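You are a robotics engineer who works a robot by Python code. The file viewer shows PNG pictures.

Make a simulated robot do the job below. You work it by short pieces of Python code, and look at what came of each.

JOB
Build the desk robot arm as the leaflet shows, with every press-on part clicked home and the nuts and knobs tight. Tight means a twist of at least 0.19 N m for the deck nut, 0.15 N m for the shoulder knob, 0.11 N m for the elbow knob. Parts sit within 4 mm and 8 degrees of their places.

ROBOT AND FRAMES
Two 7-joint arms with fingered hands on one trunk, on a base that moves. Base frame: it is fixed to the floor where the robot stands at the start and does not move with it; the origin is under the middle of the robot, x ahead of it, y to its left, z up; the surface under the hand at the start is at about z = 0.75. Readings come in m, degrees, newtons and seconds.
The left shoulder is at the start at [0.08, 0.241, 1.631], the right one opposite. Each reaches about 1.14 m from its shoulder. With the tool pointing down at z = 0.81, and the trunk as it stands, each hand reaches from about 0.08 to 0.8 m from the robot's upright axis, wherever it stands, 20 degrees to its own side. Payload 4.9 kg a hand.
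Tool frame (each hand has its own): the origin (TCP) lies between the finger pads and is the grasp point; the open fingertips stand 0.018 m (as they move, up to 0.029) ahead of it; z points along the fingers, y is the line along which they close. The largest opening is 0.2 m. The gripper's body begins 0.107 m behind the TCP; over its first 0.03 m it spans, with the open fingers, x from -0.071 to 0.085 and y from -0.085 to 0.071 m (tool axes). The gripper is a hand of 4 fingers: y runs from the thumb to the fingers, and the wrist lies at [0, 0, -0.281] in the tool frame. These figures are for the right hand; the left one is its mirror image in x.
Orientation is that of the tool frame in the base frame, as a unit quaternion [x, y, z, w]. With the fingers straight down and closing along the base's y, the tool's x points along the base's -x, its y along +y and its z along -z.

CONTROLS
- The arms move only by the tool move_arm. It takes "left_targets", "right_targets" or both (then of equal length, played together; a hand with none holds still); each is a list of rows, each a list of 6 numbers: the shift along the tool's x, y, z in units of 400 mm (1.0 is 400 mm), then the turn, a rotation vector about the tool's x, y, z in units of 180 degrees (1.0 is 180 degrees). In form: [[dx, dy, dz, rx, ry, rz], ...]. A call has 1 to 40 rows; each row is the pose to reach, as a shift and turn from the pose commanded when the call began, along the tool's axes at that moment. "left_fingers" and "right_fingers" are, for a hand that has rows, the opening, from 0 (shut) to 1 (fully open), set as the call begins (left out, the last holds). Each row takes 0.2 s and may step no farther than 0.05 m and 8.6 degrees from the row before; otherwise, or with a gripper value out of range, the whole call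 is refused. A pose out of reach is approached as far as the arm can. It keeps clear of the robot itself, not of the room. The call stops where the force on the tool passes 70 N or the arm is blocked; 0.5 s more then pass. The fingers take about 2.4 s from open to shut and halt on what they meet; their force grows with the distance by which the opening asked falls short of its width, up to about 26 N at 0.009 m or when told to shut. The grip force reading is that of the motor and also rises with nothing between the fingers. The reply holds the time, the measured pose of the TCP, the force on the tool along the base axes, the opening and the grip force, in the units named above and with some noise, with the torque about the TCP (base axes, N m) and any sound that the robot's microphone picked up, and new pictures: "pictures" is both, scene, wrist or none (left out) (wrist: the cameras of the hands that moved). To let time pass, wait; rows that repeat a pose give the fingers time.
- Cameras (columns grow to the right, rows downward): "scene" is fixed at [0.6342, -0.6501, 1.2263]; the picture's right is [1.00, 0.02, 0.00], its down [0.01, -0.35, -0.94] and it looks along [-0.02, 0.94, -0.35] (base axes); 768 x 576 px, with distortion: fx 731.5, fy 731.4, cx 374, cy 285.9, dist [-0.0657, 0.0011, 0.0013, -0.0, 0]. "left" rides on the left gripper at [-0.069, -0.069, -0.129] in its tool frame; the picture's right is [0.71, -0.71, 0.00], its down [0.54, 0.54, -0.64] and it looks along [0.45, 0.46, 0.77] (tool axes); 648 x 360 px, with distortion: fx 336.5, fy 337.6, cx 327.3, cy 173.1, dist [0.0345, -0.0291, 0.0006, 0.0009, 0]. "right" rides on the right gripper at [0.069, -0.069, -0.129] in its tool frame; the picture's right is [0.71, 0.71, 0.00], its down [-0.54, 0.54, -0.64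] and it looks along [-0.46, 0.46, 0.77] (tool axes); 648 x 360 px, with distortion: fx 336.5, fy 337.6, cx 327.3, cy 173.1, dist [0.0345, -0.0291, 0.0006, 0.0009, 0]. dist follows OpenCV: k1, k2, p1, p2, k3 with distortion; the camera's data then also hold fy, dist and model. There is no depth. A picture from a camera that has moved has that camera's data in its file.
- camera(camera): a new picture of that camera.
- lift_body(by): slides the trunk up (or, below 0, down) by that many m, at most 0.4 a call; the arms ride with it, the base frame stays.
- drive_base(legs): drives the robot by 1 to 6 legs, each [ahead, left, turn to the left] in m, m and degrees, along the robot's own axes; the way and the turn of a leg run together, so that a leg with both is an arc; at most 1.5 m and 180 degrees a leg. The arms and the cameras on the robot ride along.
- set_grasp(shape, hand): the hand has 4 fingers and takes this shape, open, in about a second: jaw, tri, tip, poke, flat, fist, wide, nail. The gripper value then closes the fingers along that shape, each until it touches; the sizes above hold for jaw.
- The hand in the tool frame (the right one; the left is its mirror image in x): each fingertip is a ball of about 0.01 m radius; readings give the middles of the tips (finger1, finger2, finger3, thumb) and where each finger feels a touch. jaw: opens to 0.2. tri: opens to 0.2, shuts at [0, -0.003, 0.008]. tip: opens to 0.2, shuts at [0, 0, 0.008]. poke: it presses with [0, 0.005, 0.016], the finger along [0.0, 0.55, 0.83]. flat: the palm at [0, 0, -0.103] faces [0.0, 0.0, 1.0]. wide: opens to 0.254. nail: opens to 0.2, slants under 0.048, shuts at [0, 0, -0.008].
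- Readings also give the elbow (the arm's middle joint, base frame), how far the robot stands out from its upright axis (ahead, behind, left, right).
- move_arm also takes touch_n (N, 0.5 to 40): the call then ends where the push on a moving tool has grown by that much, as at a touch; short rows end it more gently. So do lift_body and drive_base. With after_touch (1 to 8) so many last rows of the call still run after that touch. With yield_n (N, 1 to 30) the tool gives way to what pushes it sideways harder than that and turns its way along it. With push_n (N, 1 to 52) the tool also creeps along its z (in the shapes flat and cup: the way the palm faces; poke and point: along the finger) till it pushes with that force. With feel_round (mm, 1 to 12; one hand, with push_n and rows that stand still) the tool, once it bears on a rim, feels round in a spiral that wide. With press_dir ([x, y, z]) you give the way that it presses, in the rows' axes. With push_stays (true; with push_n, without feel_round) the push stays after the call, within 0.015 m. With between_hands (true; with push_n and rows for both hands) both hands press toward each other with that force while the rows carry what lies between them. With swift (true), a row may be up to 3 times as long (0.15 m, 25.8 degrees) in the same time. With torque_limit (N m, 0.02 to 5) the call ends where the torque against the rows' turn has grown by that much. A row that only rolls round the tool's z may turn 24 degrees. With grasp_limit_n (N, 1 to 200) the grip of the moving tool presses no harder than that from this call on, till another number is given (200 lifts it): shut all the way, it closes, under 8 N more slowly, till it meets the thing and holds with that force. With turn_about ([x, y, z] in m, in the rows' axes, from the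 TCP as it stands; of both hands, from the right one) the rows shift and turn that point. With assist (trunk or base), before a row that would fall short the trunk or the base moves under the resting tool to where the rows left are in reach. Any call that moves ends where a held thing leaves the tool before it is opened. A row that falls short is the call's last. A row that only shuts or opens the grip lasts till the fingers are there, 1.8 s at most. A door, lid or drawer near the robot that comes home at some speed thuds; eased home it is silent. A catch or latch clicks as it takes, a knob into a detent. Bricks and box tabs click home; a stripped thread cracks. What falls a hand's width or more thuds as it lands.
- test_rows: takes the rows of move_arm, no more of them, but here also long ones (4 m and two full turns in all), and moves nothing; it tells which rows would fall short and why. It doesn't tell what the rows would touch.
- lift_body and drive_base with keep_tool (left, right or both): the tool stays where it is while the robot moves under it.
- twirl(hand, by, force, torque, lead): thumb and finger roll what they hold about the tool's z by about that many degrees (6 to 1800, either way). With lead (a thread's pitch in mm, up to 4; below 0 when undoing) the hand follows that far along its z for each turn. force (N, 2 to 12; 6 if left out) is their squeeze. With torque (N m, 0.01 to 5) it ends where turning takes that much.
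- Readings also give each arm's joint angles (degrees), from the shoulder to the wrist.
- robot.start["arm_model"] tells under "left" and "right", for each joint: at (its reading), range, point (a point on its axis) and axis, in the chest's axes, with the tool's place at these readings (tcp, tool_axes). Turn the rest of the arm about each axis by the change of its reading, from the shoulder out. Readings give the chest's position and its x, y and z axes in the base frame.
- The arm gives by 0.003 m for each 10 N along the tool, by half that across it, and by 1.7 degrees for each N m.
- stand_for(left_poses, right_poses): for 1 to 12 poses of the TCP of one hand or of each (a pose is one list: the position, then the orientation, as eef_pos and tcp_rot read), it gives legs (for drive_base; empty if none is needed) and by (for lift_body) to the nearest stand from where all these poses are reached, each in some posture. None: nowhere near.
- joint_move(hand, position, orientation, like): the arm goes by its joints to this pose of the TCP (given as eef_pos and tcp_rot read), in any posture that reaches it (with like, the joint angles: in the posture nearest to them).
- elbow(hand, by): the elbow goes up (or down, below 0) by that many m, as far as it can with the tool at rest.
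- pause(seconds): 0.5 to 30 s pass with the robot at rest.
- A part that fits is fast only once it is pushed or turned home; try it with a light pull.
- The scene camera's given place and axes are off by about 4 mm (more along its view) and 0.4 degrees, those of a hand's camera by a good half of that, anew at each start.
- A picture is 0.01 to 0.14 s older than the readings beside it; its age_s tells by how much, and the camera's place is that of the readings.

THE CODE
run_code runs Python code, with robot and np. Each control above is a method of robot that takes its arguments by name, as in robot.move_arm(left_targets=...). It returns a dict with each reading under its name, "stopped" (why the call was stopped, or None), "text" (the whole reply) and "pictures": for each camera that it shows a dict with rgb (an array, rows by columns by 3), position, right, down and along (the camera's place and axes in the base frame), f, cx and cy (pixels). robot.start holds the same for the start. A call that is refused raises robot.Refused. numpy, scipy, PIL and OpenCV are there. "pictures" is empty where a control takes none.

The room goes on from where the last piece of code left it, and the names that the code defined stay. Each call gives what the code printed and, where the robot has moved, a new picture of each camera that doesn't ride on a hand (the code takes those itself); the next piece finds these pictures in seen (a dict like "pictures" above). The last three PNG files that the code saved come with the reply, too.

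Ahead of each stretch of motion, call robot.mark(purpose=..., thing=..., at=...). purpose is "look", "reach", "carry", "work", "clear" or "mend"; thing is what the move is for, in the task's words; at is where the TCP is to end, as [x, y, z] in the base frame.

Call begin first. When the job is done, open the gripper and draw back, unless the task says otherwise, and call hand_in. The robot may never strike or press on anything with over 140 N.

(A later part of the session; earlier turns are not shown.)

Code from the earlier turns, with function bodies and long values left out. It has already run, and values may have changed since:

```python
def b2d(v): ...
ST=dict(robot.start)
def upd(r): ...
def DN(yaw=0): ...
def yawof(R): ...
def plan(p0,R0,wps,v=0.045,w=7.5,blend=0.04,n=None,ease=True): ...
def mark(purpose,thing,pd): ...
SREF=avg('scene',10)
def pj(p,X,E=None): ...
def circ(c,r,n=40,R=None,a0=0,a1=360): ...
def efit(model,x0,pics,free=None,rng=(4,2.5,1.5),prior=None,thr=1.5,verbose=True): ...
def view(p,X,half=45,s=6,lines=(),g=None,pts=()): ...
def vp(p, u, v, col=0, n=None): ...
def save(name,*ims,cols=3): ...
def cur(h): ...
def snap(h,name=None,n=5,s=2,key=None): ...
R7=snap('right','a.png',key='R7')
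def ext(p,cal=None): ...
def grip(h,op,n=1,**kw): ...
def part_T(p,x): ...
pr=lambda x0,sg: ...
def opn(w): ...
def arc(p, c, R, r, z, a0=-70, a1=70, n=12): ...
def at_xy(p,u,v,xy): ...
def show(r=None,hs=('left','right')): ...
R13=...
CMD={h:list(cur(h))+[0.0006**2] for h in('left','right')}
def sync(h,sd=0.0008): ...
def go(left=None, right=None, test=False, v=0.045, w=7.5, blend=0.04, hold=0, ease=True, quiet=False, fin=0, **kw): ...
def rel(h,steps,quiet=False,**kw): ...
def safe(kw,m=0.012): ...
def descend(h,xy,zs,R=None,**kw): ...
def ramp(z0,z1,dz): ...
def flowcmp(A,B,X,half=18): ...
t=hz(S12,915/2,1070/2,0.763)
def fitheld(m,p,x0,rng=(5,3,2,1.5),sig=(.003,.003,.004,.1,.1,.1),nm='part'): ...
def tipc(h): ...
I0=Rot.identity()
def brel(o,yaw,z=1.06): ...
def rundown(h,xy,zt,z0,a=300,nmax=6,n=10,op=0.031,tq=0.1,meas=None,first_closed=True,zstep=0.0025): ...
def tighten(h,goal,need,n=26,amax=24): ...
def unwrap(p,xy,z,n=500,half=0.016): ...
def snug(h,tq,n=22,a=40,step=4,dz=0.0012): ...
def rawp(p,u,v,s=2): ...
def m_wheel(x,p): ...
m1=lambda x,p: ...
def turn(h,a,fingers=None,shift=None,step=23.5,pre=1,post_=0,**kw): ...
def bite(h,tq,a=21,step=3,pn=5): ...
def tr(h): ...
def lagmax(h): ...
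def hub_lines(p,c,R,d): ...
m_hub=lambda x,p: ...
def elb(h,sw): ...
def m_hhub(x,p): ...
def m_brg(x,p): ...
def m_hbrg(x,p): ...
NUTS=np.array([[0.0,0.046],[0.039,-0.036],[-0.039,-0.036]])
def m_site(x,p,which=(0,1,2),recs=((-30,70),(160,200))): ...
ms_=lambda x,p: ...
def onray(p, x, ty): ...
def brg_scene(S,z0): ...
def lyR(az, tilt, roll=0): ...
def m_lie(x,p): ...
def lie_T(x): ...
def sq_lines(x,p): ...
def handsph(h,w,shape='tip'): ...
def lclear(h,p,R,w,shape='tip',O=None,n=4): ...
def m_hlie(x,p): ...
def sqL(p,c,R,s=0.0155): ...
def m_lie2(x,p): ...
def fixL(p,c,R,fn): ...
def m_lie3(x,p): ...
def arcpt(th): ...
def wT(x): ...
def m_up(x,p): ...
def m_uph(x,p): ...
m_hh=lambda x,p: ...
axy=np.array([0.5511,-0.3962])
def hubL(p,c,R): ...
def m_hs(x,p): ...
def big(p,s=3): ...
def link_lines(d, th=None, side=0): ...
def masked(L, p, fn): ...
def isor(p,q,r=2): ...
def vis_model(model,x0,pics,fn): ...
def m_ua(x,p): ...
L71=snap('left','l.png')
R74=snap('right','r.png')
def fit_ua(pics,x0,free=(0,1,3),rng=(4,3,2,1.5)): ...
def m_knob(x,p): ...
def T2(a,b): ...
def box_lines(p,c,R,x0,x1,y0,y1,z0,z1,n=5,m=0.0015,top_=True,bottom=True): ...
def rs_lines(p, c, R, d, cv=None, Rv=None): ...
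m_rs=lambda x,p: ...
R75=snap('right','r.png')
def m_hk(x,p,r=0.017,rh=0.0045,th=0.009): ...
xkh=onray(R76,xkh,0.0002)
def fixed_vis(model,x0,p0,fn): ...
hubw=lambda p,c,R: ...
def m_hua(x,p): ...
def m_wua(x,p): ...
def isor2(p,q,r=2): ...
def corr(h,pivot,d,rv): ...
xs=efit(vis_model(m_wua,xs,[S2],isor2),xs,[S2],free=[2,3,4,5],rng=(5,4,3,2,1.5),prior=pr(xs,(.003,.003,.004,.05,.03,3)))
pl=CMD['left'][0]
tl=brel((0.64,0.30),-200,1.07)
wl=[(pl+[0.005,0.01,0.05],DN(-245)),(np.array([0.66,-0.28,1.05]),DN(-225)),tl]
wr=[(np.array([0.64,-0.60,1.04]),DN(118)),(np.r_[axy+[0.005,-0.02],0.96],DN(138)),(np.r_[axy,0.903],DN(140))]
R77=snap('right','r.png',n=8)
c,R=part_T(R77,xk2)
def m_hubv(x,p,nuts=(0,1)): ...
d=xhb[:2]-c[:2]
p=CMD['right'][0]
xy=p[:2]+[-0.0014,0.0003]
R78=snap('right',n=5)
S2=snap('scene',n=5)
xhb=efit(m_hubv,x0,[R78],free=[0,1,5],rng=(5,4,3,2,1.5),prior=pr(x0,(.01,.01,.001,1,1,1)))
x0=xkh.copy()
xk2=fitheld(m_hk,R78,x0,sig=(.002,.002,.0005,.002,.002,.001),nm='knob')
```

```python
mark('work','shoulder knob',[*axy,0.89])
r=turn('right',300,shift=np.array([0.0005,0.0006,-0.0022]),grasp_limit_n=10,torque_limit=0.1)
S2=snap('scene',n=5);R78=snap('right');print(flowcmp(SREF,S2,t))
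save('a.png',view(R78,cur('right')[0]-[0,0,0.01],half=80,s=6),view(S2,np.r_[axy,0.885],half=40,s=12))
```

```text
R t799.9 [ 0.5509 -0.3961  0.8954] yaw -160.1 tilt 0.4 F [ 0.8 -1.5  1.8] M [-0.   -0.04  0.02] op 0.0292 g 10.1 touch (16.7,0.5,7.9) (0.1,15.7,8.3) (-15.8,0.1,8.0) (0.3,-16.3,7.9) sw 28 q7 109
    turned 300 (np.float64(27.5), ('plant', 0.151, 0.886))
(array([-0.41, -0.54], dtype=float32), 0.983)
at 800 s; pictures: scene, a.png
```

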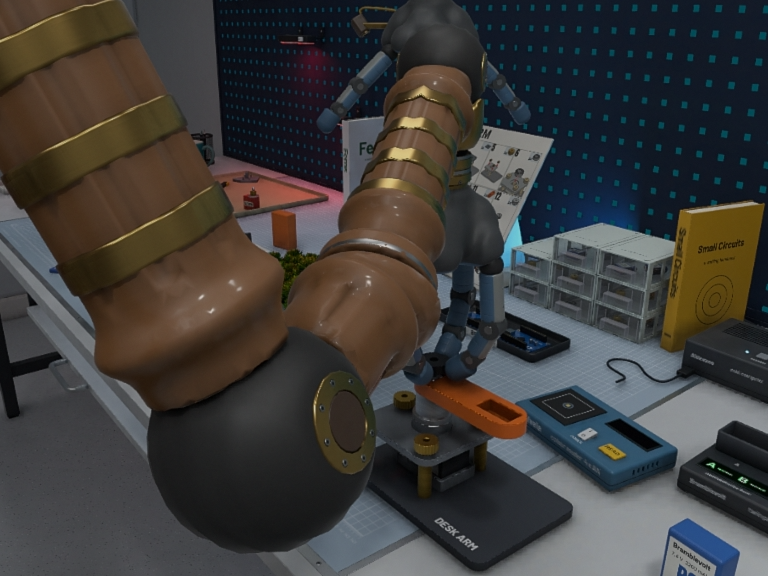

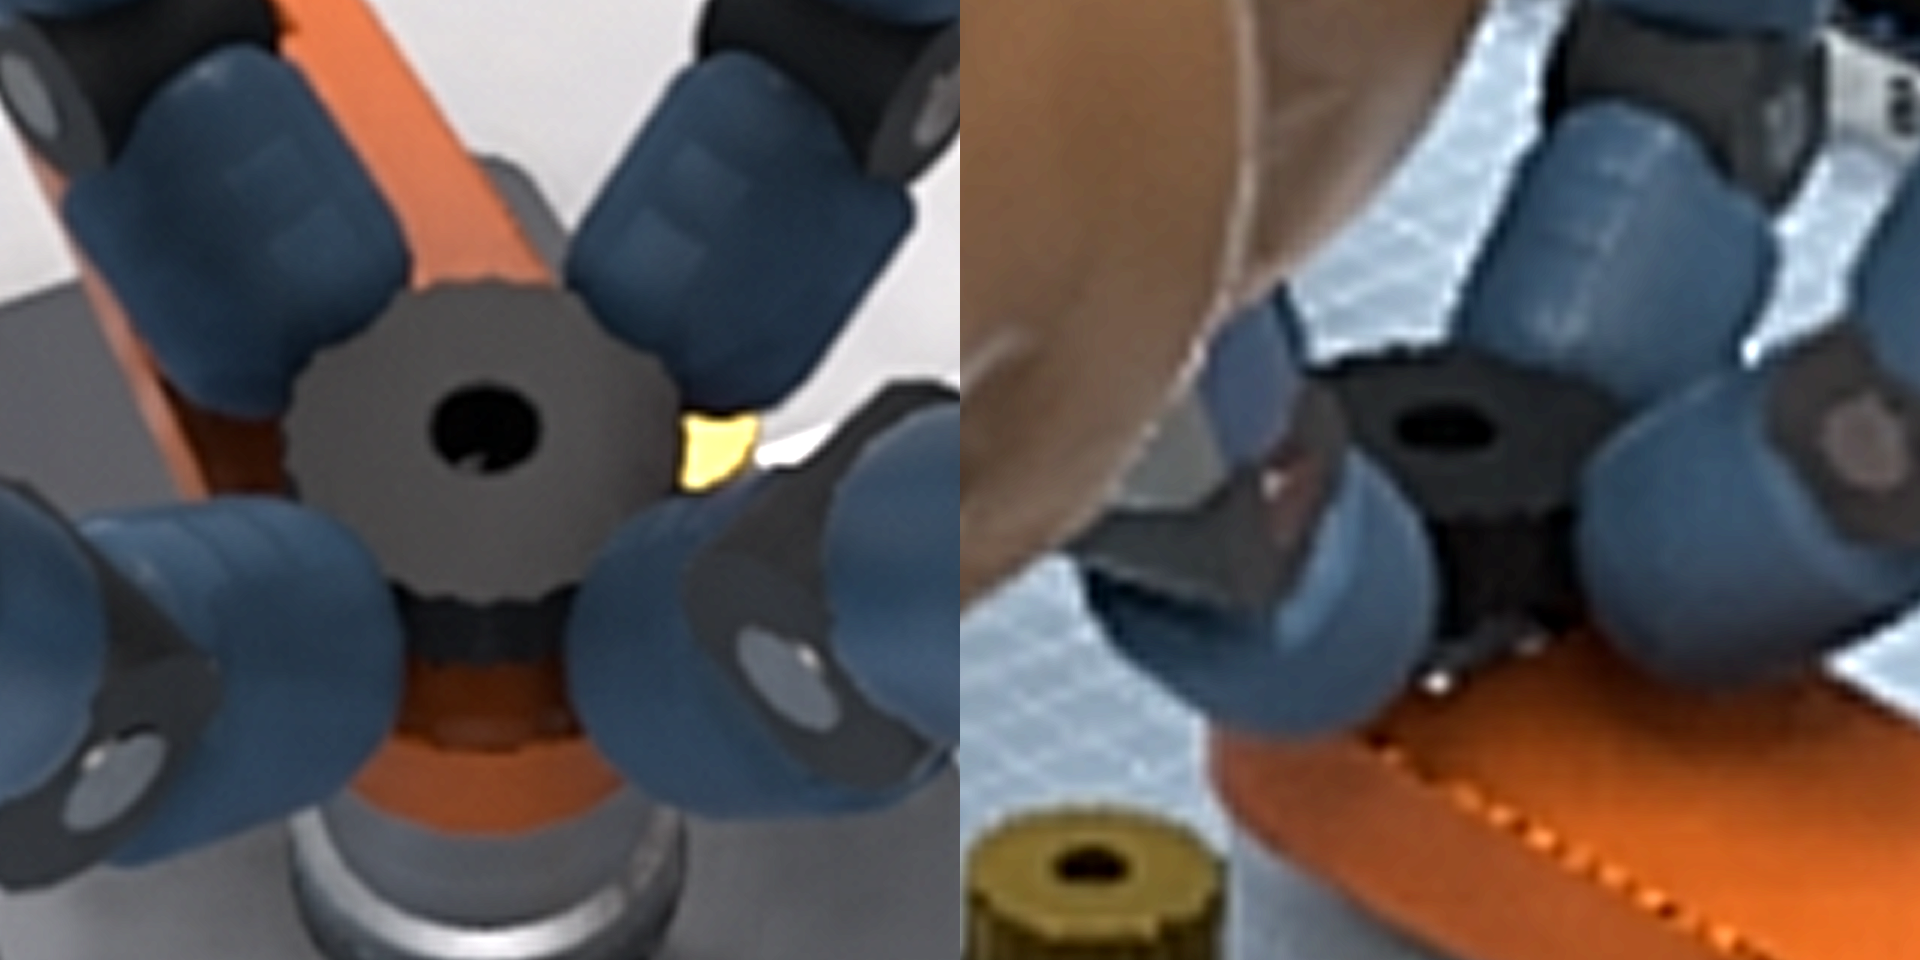

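```python
view(S2,np.r_[axy,0.885],half=40,s=12);q=vp(S2,1445-960,428);X=at_xy(S2,*q,(0.5511,-0.3965));print('knob top',X,X[:2]-[0.5511,-0.3965])
r=rel('right',[(0,0,0.0012),(0,0,0.0024),(0,0,0.0024),(0,0,0.0024)])
```

```text
knob top [ 0.5512 -0.3966  0.8901] [ 0.0001 -0.0001]
R t800.7 [ 0.5498 -0.3956  0.8964] yaw -159.8 tilt 0.2 F [ 0.6 -0.8 -3.4] M [ 0.02 -0.08 -0.04] op 0.029 g 10.1 touch (16.8,0.0,8.1) (0.1,16.9,7.8) (-15.7,-0.5,8.2) (0.2,-16.1,8.4) sw 29 q7 109
at 801 s; pictures: scene
```

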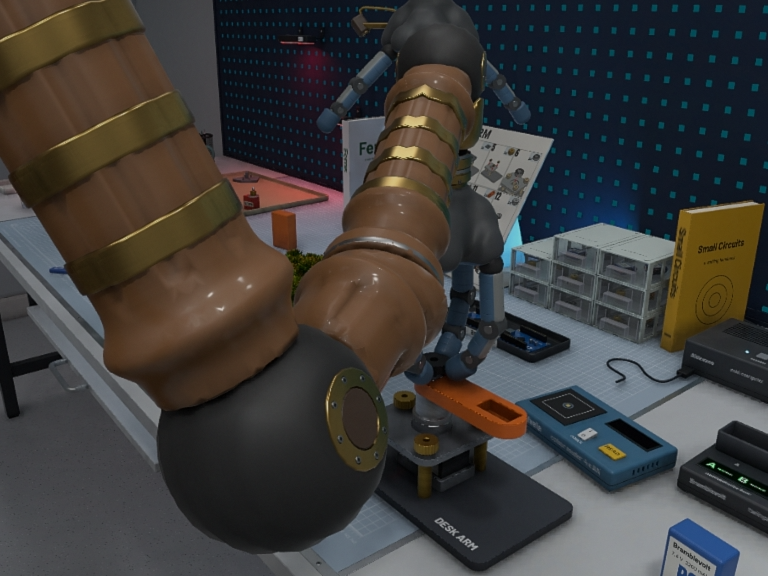

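```python
kx=np.array([0.5501,-0.3962])
p=cur('right')[0];r=turn('right',-305,fingers=opn(0.041),shift=np.r_[0.5*(kx-p[:2]),-0.0018])
S2=snap('scene',n=5)
def m_ks(x,p,r=0.0168,th=0.009):
    c=np.array(x[:3]);return [arc(p,c,I0,r,0,a,b,6) for a,b in((-135,-95),(95,135))]+[arc(p,c,I0,r,-th,a,b,5) for a,b in((-85,-52),(52,85))]
def knob_scene(S,xy,z0):
    x=efit(m_ks,[0.5511,-0.3965,z0],[S],free=[2],rng=(2.5,1.5),verbose=False);return x[2]
zk=knob_scene(S2,None,0.8901);print(zk)
save('a.png',view(S2,np.r_[axy,0.885],half=40,s=12,lines=m_ks([0.5511,-0.3965,zk],S2)))
```

```text
R t805.9 [ 0.5501 -0.3959  0.8956] yaw -214.8 tilt 0.3 F [0.1 0.  0.7] M [0.   0.04 0.02] op 0.0401 g 0.0  sw 108 q7 -151
    turned -305 (np.float64(108.5), ('plant', 0.172, 0.933))
0.8898529443691612
at 806 s; pictures: scene, a.png
```

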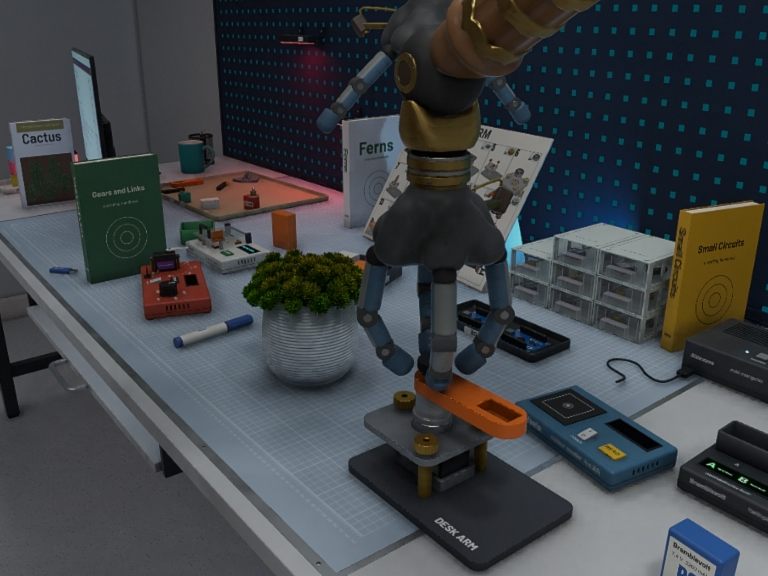

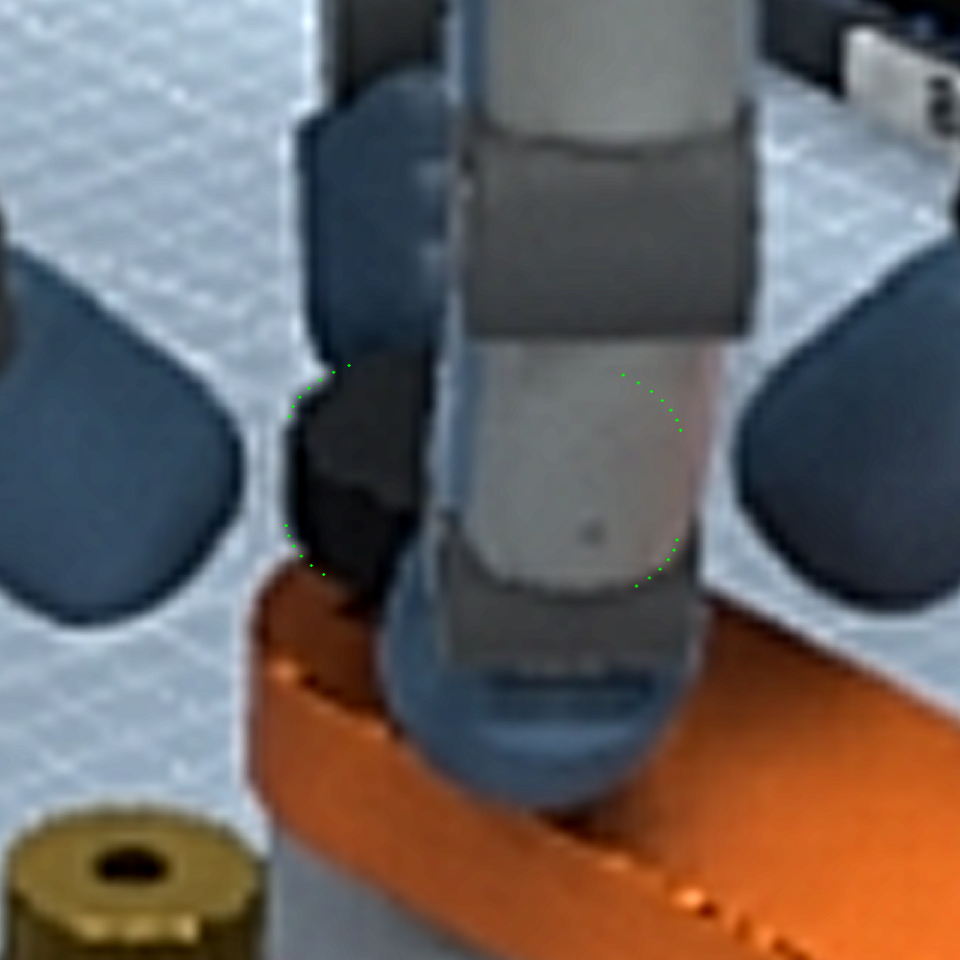

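```python
def m_ks(x,p,r=0.0168,th=0.009):
    c=np.array(x[:3]);return [arc(p,c,I0,r,0,-135,-95,8),arc(p,c,I0,r,-th,-85,-42,8),arc(p,c,I0,r,0,-80,-35,8)]
SA=S2;tip_=(0.553,-0.495,0.8715)
def strokes(h,xy,zn,zmin,meas,a=325,nmax=4,n=10,op=0.041,tq=0.08,dz=0.005,ref=None,half=12):
    for i in range(nmax):
        r=turn(h,a,fingers=0.0,shift=np.array([0,0,-0.0005 if cur(h)[0][2]>zmin+0.001 else 0]),grasp_limit_n=n,torque_limit=tq)
        if r['stopped']: return 'torque',zn
        p=cur(h)[0];zt=max(zn-0.0015+dz,zmin);sh=np.r_[np.clip(0.5*(xy-p[:2]),-.001,.001),np.clip(0.7*(zt-p[2]),-0.0025,0.001)]
        r=turn(h,-a,fingers=opn(op),shift=sh)
        if r['stopped']: return 'stopped back',zn
        S=snap('scene');z2=meas(S,xy,zn-0.001);fl=flowcmp(SREF,S,t);f2=flowcmp(ref[0],S,ref[1],half);print('  z',round(z2,5),fl,f2)
        if not(zn-z2>0.0003 and f2 is not None and np.abs(f2[0]).max()<1.0): return 'check',z2
        zn=z2
    return 'more',zn
zk=knob_scene(S2,None,0.8901);print(zk)
res=strokes('right',kx,zk,0.8925,knob_scene,nmax=4,ref=(SA,tip_));print(res);zk=res[1]
S2=snap('scene',n=5);save('a.png',view(S2,np.r_[axy,0.885],half=40,s=12,lines=m_ks([0.5511,-0.3965,zk],S2)))
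```

```text
0.8898134631805623
R t810.5 [ 0.5504 -0.3965  0.8933] yaw -180.3 tilt 0.1 F [2.2 1.  0.3] M [ 0.04 -0.03  0.04] op 0.0283 g 9.8 touch (16.6,-1.3,7.5) (-0.3,16.5,8.7) (-16.8,0.1,7.9) (-0.3,-17.4,7.5) sw 31 q7 132
    turned 325 (np.float64(30.9), ('plant', 0.165, 0.909))
R t815.0 [ 0.5502 -0.3957  0.8936] yaw -214.9 tilt 0.3 F [-0.6 -0.6  0.2] M [ 0.03 -0.05  0.  ] op 0.0412 g 0.1  sw 114 q7 -149
    turned -325 (np.float64(113.8), ('plant', 0.171, 0.931))
  z 0.88861 (array([-0.4 , -0.56], dtype=float32), 0.984) (array([-0.  ,  0.02], dtype=float32), 0.999)
R t819.2 [ 0.5514 -0.3961  0.893 ] yaw -180.3 tilt 0.1 F [ 0.6 -1.  -0.2] M [-0.04 -0.05  0.03] op 0.0265 g 6.6 touch (16.8,-0.2,8.9) (0.1,15.4,8.5) (-16.0,-0.5,7.2) (-0.3,-15.9,8.1) sw 40 q7 139
    turned 325 (np.float64(40.3), ('plant', 0.165, 0.907))
R t823.8 [ 0.5507 -0.3971  0.8919] yaw -215.1 tilt 0.4 F [-0.5  0.4  1.1] M [ 0.   -0.01  0.05] op 0.0409 g 0.0  sw 119 q7 -147
    turned -325 (np.float64(119.3), ('plant', 0.169, 0.931))
  z 0.88756 (array([-0.39, -0.54], dtype=float32), 0.984) (array([-0.01,  0.09], dtype=float32), 0.998)
R t828.0 [ 0.5503 -0.3969  0.8915] yaw -180.4 tilt 0.3 F [ 1.5 -0.9 -0.2] M [-0.   -0.02  0.05] op 0.0264 g 8.9 touch (17.2,1.1,9.5) (-0.8,17.2,9.3) (-16.3,-2.1,7.8) (0.6,-16.3,7.7) sw 46 q7 143
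    turned 325 (np.float64(46.2), ('plant', 0.164, 0.908))
R t832.7 [ 0.5493 -0.3963  0.8942] yaw -214.8 tilt 0.1 F [ 0.8 -0.3  0.2] M [ 0.04 -0.01 -0.01] op 0.0405 g 0.1  sw 122 q7 -146
    turned -325 (np.float64(122.5), ('plant', 0.17, 0.931))
  z 0.88634 (array([-0.41, -0.54], dtype=float32), 0.984) (array([-0.02,  0.09], dtype=float32), 0.995)
STOPPED: stopped in row 12 (right hand): the torque grew by the amount asked; the commanded pose is now the measured one
R t835.8 [ 0.5473 -0.3924  0.8931] yaw -54.0 tilt 0.3 F [-2.   6.5  0.3] M [ 0.   -0.01  0.1 ] op 0.0265 g 9.7 touch (12.6,1.2,7.5) (-0.4,16.2,7.5) (-19.8,3.1,8.4) (-2.3,-17.2,9.0) sw 82 q7 37
    turned 199 (np.float64(82.2), ('plant', 0.167, 0.93))
('torque', np.float64(0.8863354810866134))
at 836 s; pictures: scene, a.png
```

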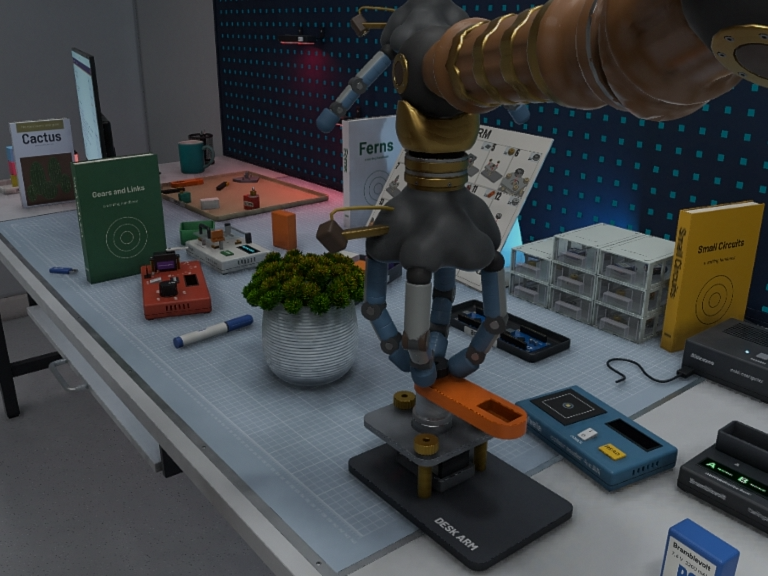

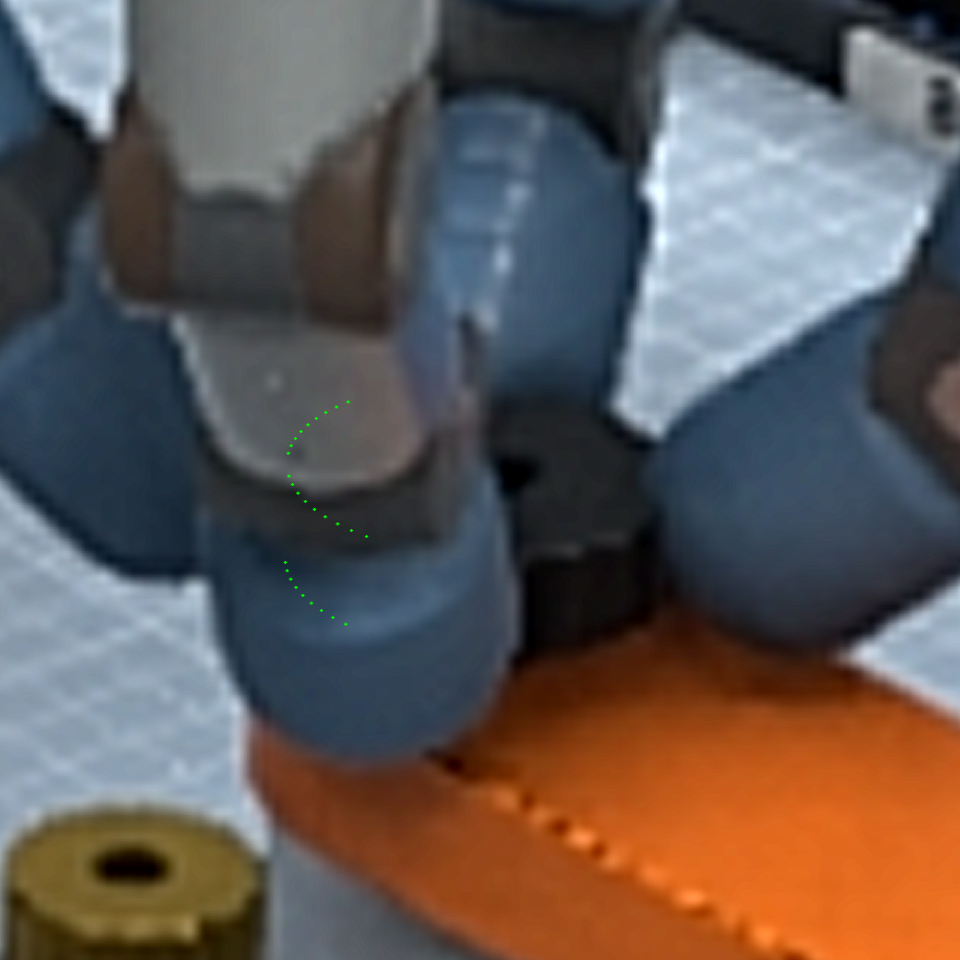

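```python
sync('right');p=cur('right')[0];y=yawof(CMD['right'][1]);a=(145-y)%360
r=turn('right',-a,fingers=opn(0.041),shift=np.r_[kx-p[:2],0.0])
p=CMD['right'][0];r=descend('right',p[:2]+np.clip(kx-cur('right')[0][:2],-.001,.001),ramp(p[2],0.8865,0.0008),touch_n=2)
S2=snap('scene',n=5);zk=knob_scene(S2,None,0.8857);print(zk,CMD['right'][0],flowcmp(SA,S2,tip_,12))
save('a.png',view(S2,np.r_[axy,0.885],half=40,s=12,lines=m_ks([0.5511,-0.3965,zk],S2)))
```

```text
R t839.7 [ 0.5534 -0.401   0.8934] yaw -215.2 tilt 0.5 F [-1.   0.5 -0.1] M [0.02 0.01 0.  ] op 0.0415 g 0.1 touch - - (-22.0,-0.4,7.6) - sw 120 q7 -148
    turned -199 (np.float64(120.5), ('plant', 0.175, 0.935))
STOPPED: stopped in row 6 (right hand): the force on the tool changed by as much as was asked; the commanded pose now lies on the row's line, as far along as the tool got
R t841.3 [ 0.5516 -0.4007  0.8914] yaw -215.7 tilt 0.6 F [-0.4 -1.   2.4] M [-0.03  0.05  0.02] op 0.0415 g 0.0 touch - (-1.8,28.3,18.5) - - sw 122 q7 -147
0.8857221279778655 [ 0.5516 -0.4007  0.8914] (array([-0.1 ,  0.13], dtype=float32), 0.989)
at 841 s; pictures: scene, a.png
```

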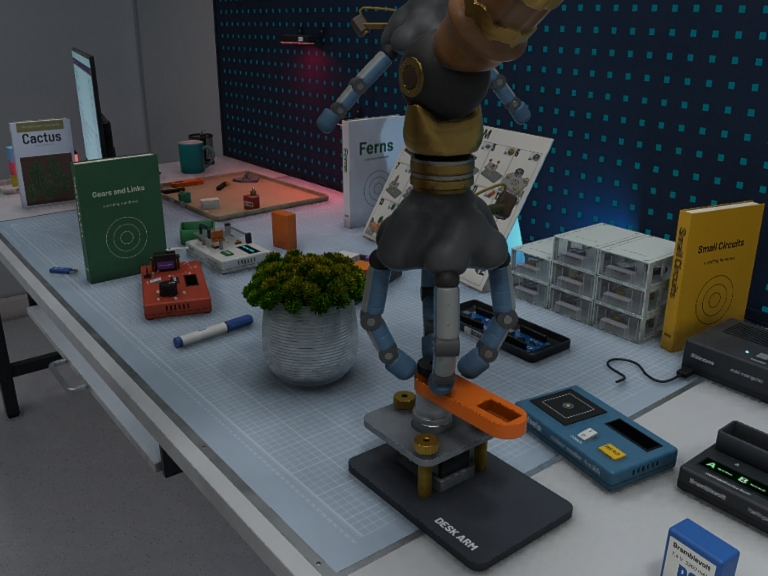

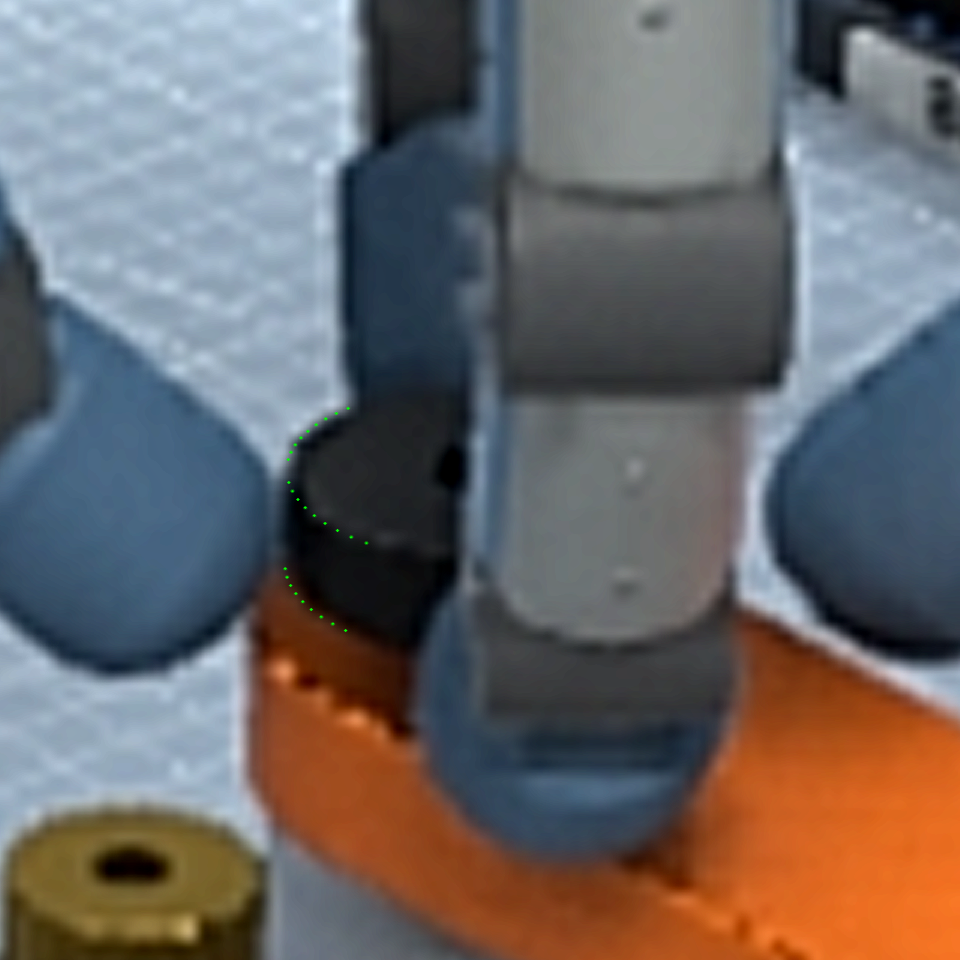

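```python
p=cur('right')[0];d=np.r_[kx-p[:2],0.8924-p[2]]
r=rel('right',[np.r_[d[:2]*.3,d[2]],d])
res=strokes('right',kx,zk,0.8924,knob_scene,nmax=3,ref=(SA,tip_),tq=0.1,n=9);print(res);zk=res[1]
S2=snap('scene',n=5);save('a.png',view(S2,np.r_[axy,0.885],half=40,s=12,lines=m_ks([0.5511,-0.3965,zk],S2)))
```

```text
R t842.2 [ 0.55   -0.3945  0.8927] yaw -215.5 tilt 0.5 F [-0.1 -0.   0.6] M [-0.03 -0.01 -0.02] op 0.0413 g 0.0  sw 122 q7 -146
STOPPED: stopped in row 5 (right hand): the torque grew by the amount asked; the commanded pose is now the measured one
R t844.0 [ 0.5506 -0.397   0.8927] yaw -245.3 tilt 0.6 F [ 1.1 -6.4  1.8] M [-0.04  0.02  0.04] op 0.0288 g 8.7 touch (15.5,1.6,8.5) (1.1,17.0,8.5) (-18.2,-0.4,7.6) (-0.9,-15.9,8.5) sw 117 q7 -119
    turned 30 (np.float64(117.1), ('plant', 0.17, 0.929))
('torque', np.float64(0.8857221279778655))
at 844 s; pictures: scene, a.png
```

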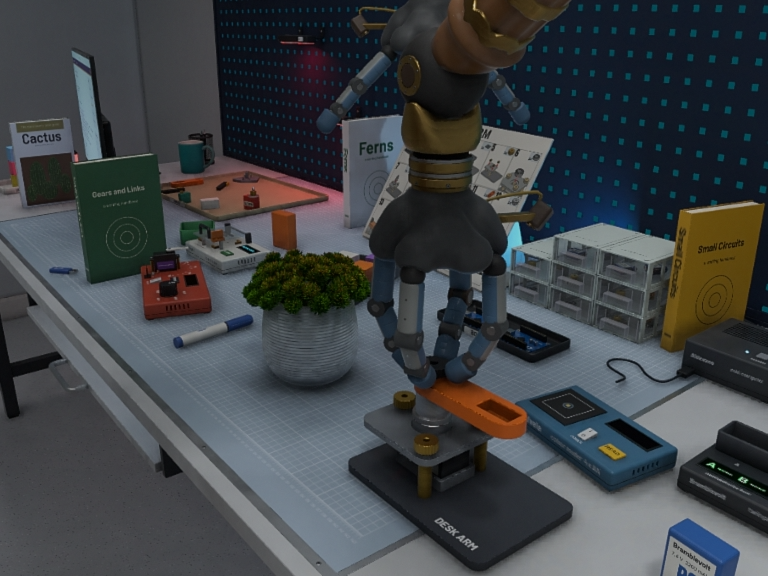

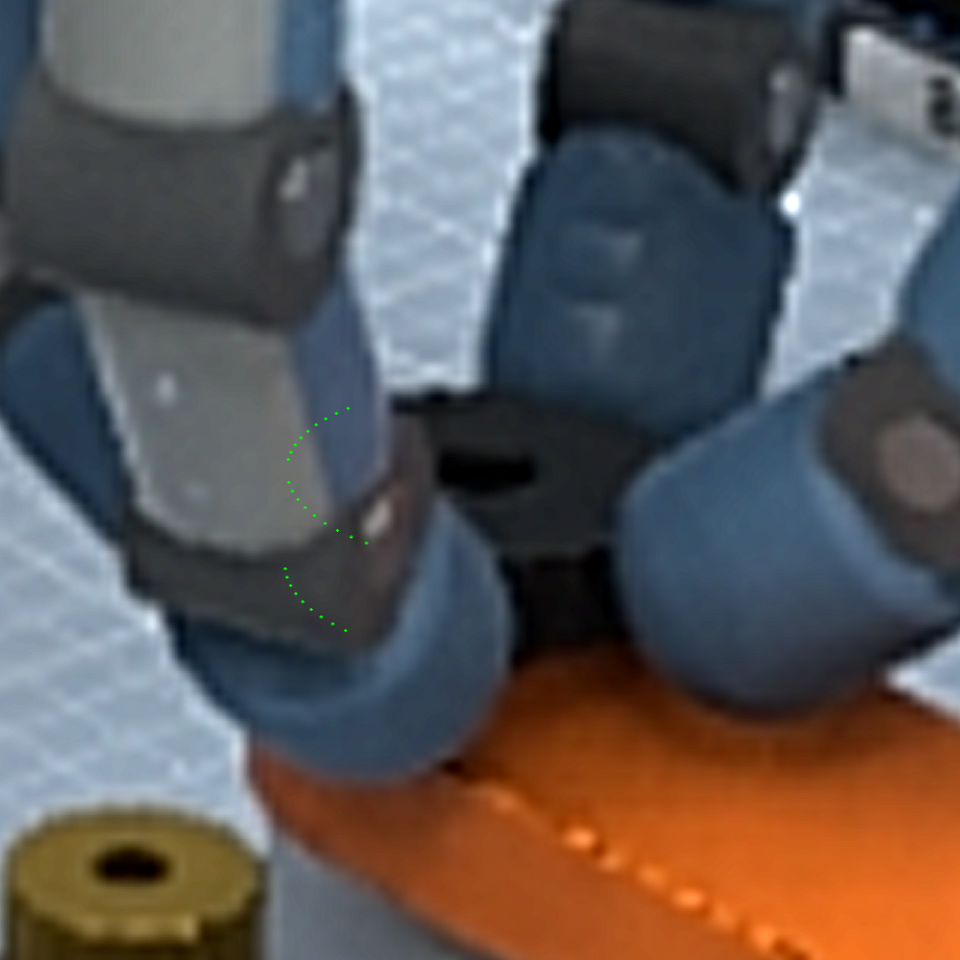

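```python
sync('right')
r=snug('right',0.19,n=22,a=30,step=3,dz=0.0)
r=upd(robot.pause(seconds=0.5));show(r,('right',))
def axtorque(h,xy):
    p=cur(h)[0];F=b2d(ST.get(h+'_mean force',ST[h+'_force']));M=b2d(ST[h+'_moment']);d=p[:2]-xy;return M[2]+d[0]*F[1]-d[1]*F[0]
print('torque about the stud',axtorque('right',kx))
S2=snap('scene',n=5);print(flowcmp(SREF,S2,t),flowcmp(SA,S2,tip_,12))
save('a.png',view(S2,np.r_[axy,0.885],half=40,s=12))
```

```text
STOPPED: stopped in row 5 (right hand): the torque grew by the amount asked; the commanded pose is now the measured one
R t845.6 [ 0.5508 -0.3976  0.8914] yaw -253.3 tilt 0.6 F [-0.5 -2.  -1. ] M [-0.03 -0.    0.26] op 0.0288 g 22.1 touch (15.7,0.3,8.1) (2.6,16.3,6.6) (-17.2,0.6,8.1) (-0.8,-17.3,7.3) sw 115 q7 -111
    turned 7.9 [[0.022, 0.0003, 0.0079], [0.0014, 0.0228, 0.0075], [-0.0225, 0.0017, 0.0078], [0.0003, -0.0232, 0.007]]
R t846.1 [ 0.5507 -0.3976  0.8915] yaw -253.3 tilt 0.6 F [-0.5 -2.4  0. ] M [-0.08  0.03  0.35] op 0.0288 g 22.1 touch (16.3,0.3,8.2) (2.3,16.2,7.1) (-17.2,0.7,7.9) (-0.3,-16.6,7.7) sw 115 q7 -111
torque about the stud 0.3477108176391692
(array([-0.37, -0.55], dtype=float32), 0.982) (array([-0.28,  0.08], dtype=float32), 0.99)
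at 846 s; pictures: scene, a.png
```

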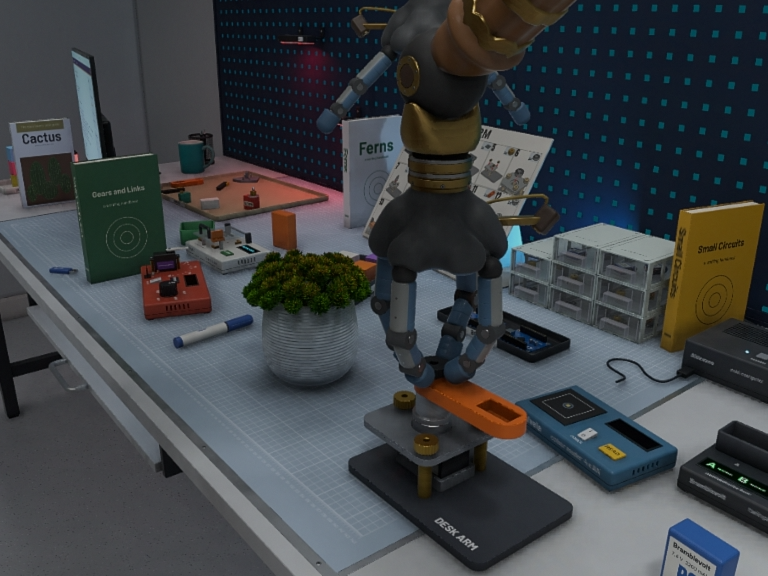

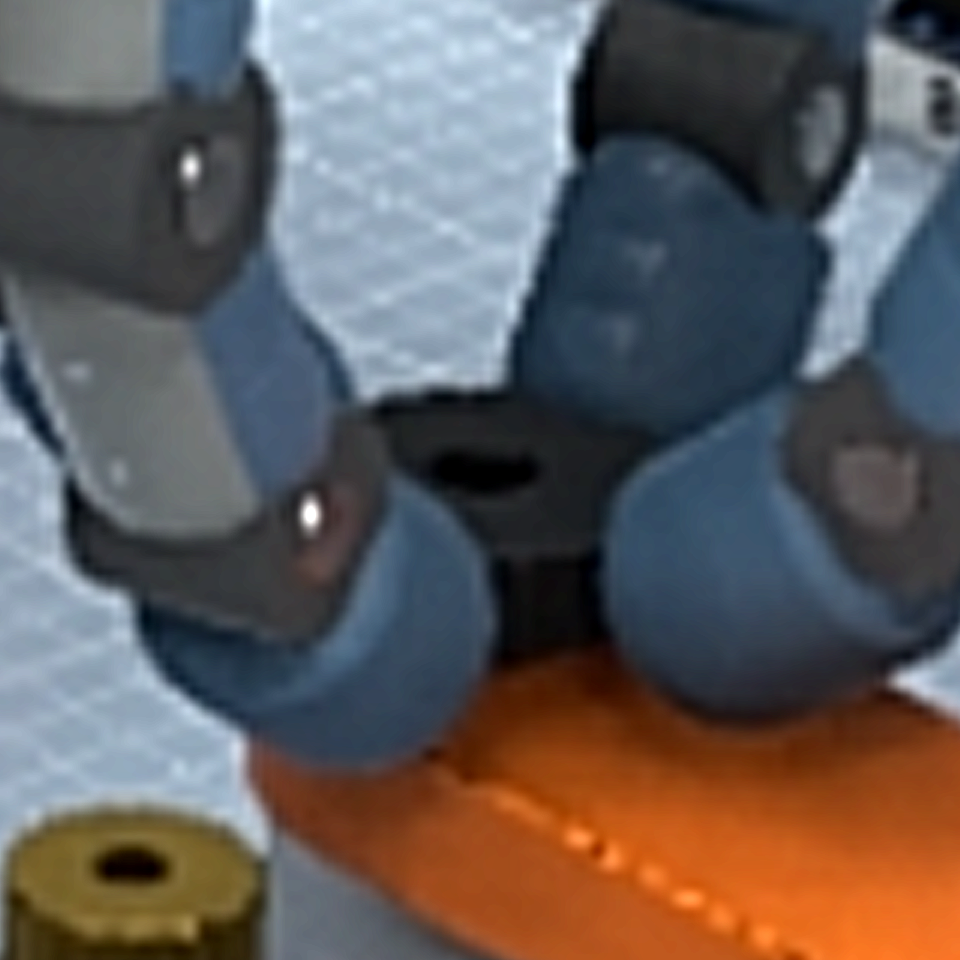

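```python
tp=brel((0.64,-0.17),100,1.08);mark('clear','shoulder knob',tp[0])
r=grip('right',opn(0.046));sync('right');p=CMD['right'][0]
wr=[(p+[0,0,0.05],DN(104)),tp];safe(dict(right=wr))
r=go(right=wr,v=0.035)
S2=snap('scene',n=8);print(flowcmp(SREF,S2,t),flowcmp(SA,S2,tip_,12))
xs=efit(vis_model(m_wua,xs,[S2],isor2),xs,[S2],free=[2,3,4,5],rng=(3,2,1.5),prior=pr(xs,(.003,.003,.004,.05,.03,3)));print(np.degrees(wT(xs)[1].apply([0,0,1])[:2]))
save('a.png',view(S2,np.r_[axy,0.865]+[0,-0.03,0],half=80,s=8))
XUA=xs.copy()
```

```text
R t847.3 [ 0.5501 -0.397   0.8925] yaw -253.8 tilt 0.6 F [-0.1 -1.1  0. ] M [ 0.   -0.03 -0.01] op 0.0463 g 0.1  sw 115 q7 -110
 check right ('plant', 0.175) monitor 0.93 ikerr 0.00 q [  40  105 -112  109   98  -65 -141]
9 every row is in reach
R t850.1 [ 0.6605 -0.5681  1.08  ] yaw -260.3 tilt 0.2 F [0.6 0.3 0. ] M [0.05 0.04 0.  ] op 0.0468 g 0.0  sw 119 q7 -141
   err [[-1.3, -1.2, 0.0]]
(array([-0.43, -0.5 ], dtype=float32), 0.976) (array([-0.17,  0.12], dtype=float32), 0.989)
fit [  0.5511  -0.3962   0.8714  -0.0055   0.0067 -89.2915] n 95/96 med 0.13 px
[0.3825 0.3142]
at 850 s; pictures: scene, a.png
```

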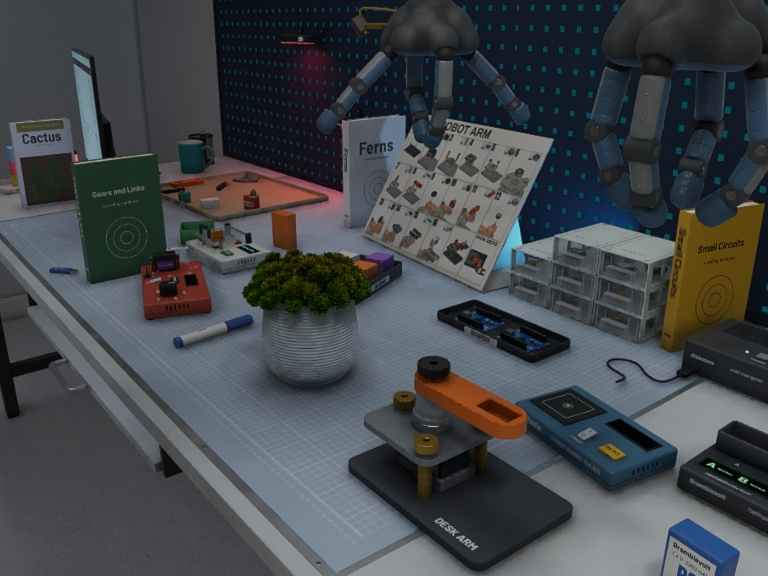

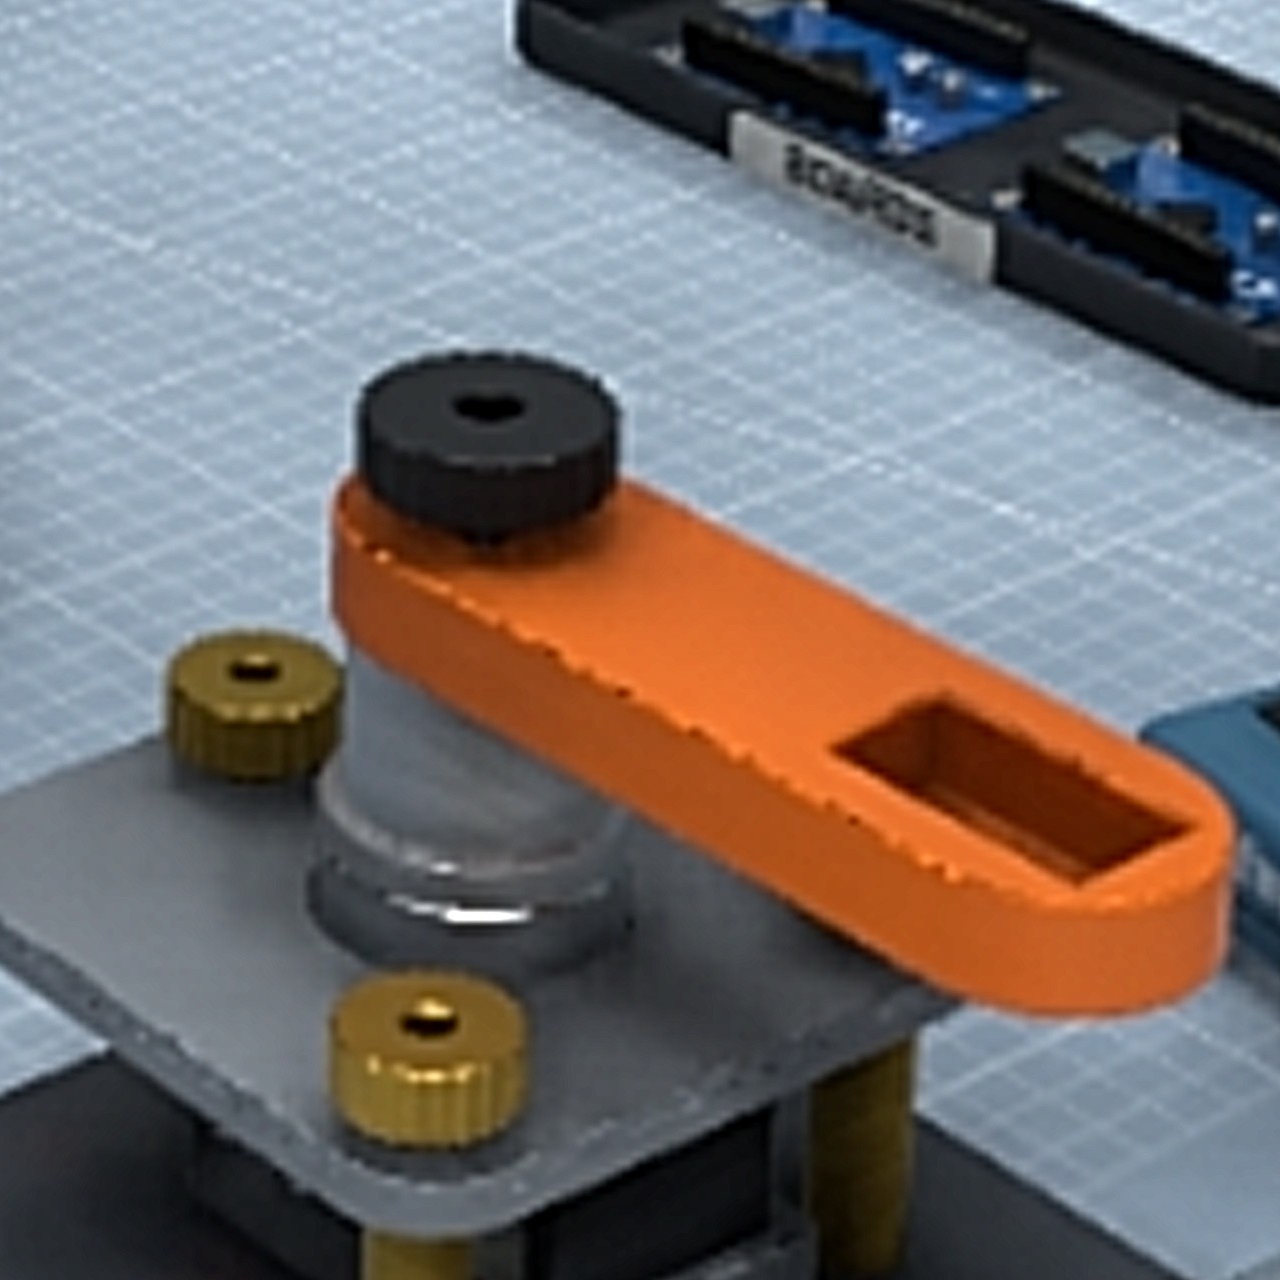

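```python
mk=lambda x,p:[circ(x[:3],x[3],28),circ(x[:3],0.0042,12),arc(p,np.array(x[:3]),I0,x[3],-0.009,-60,60,10)]
for ps in([R74,L71],[R74,L71,R75],[R7,R13]):
    xk=efit(mk,[1.004,0.760,0.768,0.0167],ps,rng=(6,4,2.5,1.5))
mk2=lambda x,p:[circ(x[:3],x[3],28),circ(x[:3],0.0042,12),arc(p,np.array(x[:3]),I0,x[3],-0.009,-60,60,10)]
efit(mk2,[0.5511,-0.3965,0.8857,0.0167],[S2],free=[2,3],rng=(2,1.5))
cands=[]
for k,v in list(globals().items()):
    if isinstance(v,dict) and 'rgb' in v and v.get('cam') in('right','left') and 't' in v and k[0] in 'LR':
        o=ext(v)[1];u=pj(v,np.array([[0.93,1.105,0.765]]))[0]
        if o[1]>0.5 and 40<u[0]<610 and 30<u[1]<330 and v['t']>230: cands.append((v['t'],k,o.round(2),u.round()))
cands.sort(key=lambda c:c[0]);print(cands)
save('a.png',*[view(globals()[c[1]],(0.92,1.10,0.765),half=h,s=300/h) for c in cands[:9] for h in[int(np.clip(336*0.085/np.linalg.norm(c[2]-[0.92,1.1,0.765]),45,150))]])
```

```text
fit [1.0042 0.7595 0.7665 0.0164] n 89/100 med 0.31 px
fit [1.006  0.7602 0.7676 0.0166] n 120/150 med 0.35 px
fit [1.007  0.7602 0.7664 0.0166] n 98/100 med 0.24 px
fit [ 0.5511 -0.3965  0.8857  0.0168] n 46/50 med 0.12 px
[(233.2, 'L32', array([0.82, 1.19, 1.18]), array([276.,  32.])), (237.3, 'R20', array([0.8 , 0.89, 0.93]), array([510., 243.])), (240.7, 'R21', array([0.8 , 0.89, 0.89]), array([539., 295.])), (372.6, 'R35', array([0.86, 0.73, 1.19]), array([306., 181.])), (386.3, 'R36', array([0.88, 0.94, 0.94]), array([337., 202.])), (389.6, 'R37', array([0.88, 0.94, 0.9 ]), array([344., 237.])), (393.1, 'R38', array([0.95, 0.78, 1.19]), array([127.,  70.])), (641.8, 'R55', array([0.83, 0.54, 1.19]), array([377., 254.])), (647.4, 'R56', array([0.81, 0.66, 0.99]), array([403., 326.])), (735.9, 'R74', array([0.91, 0.52, 1.19]), array([143.,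 224.]))]
at 850 s; pictures: a.png
```

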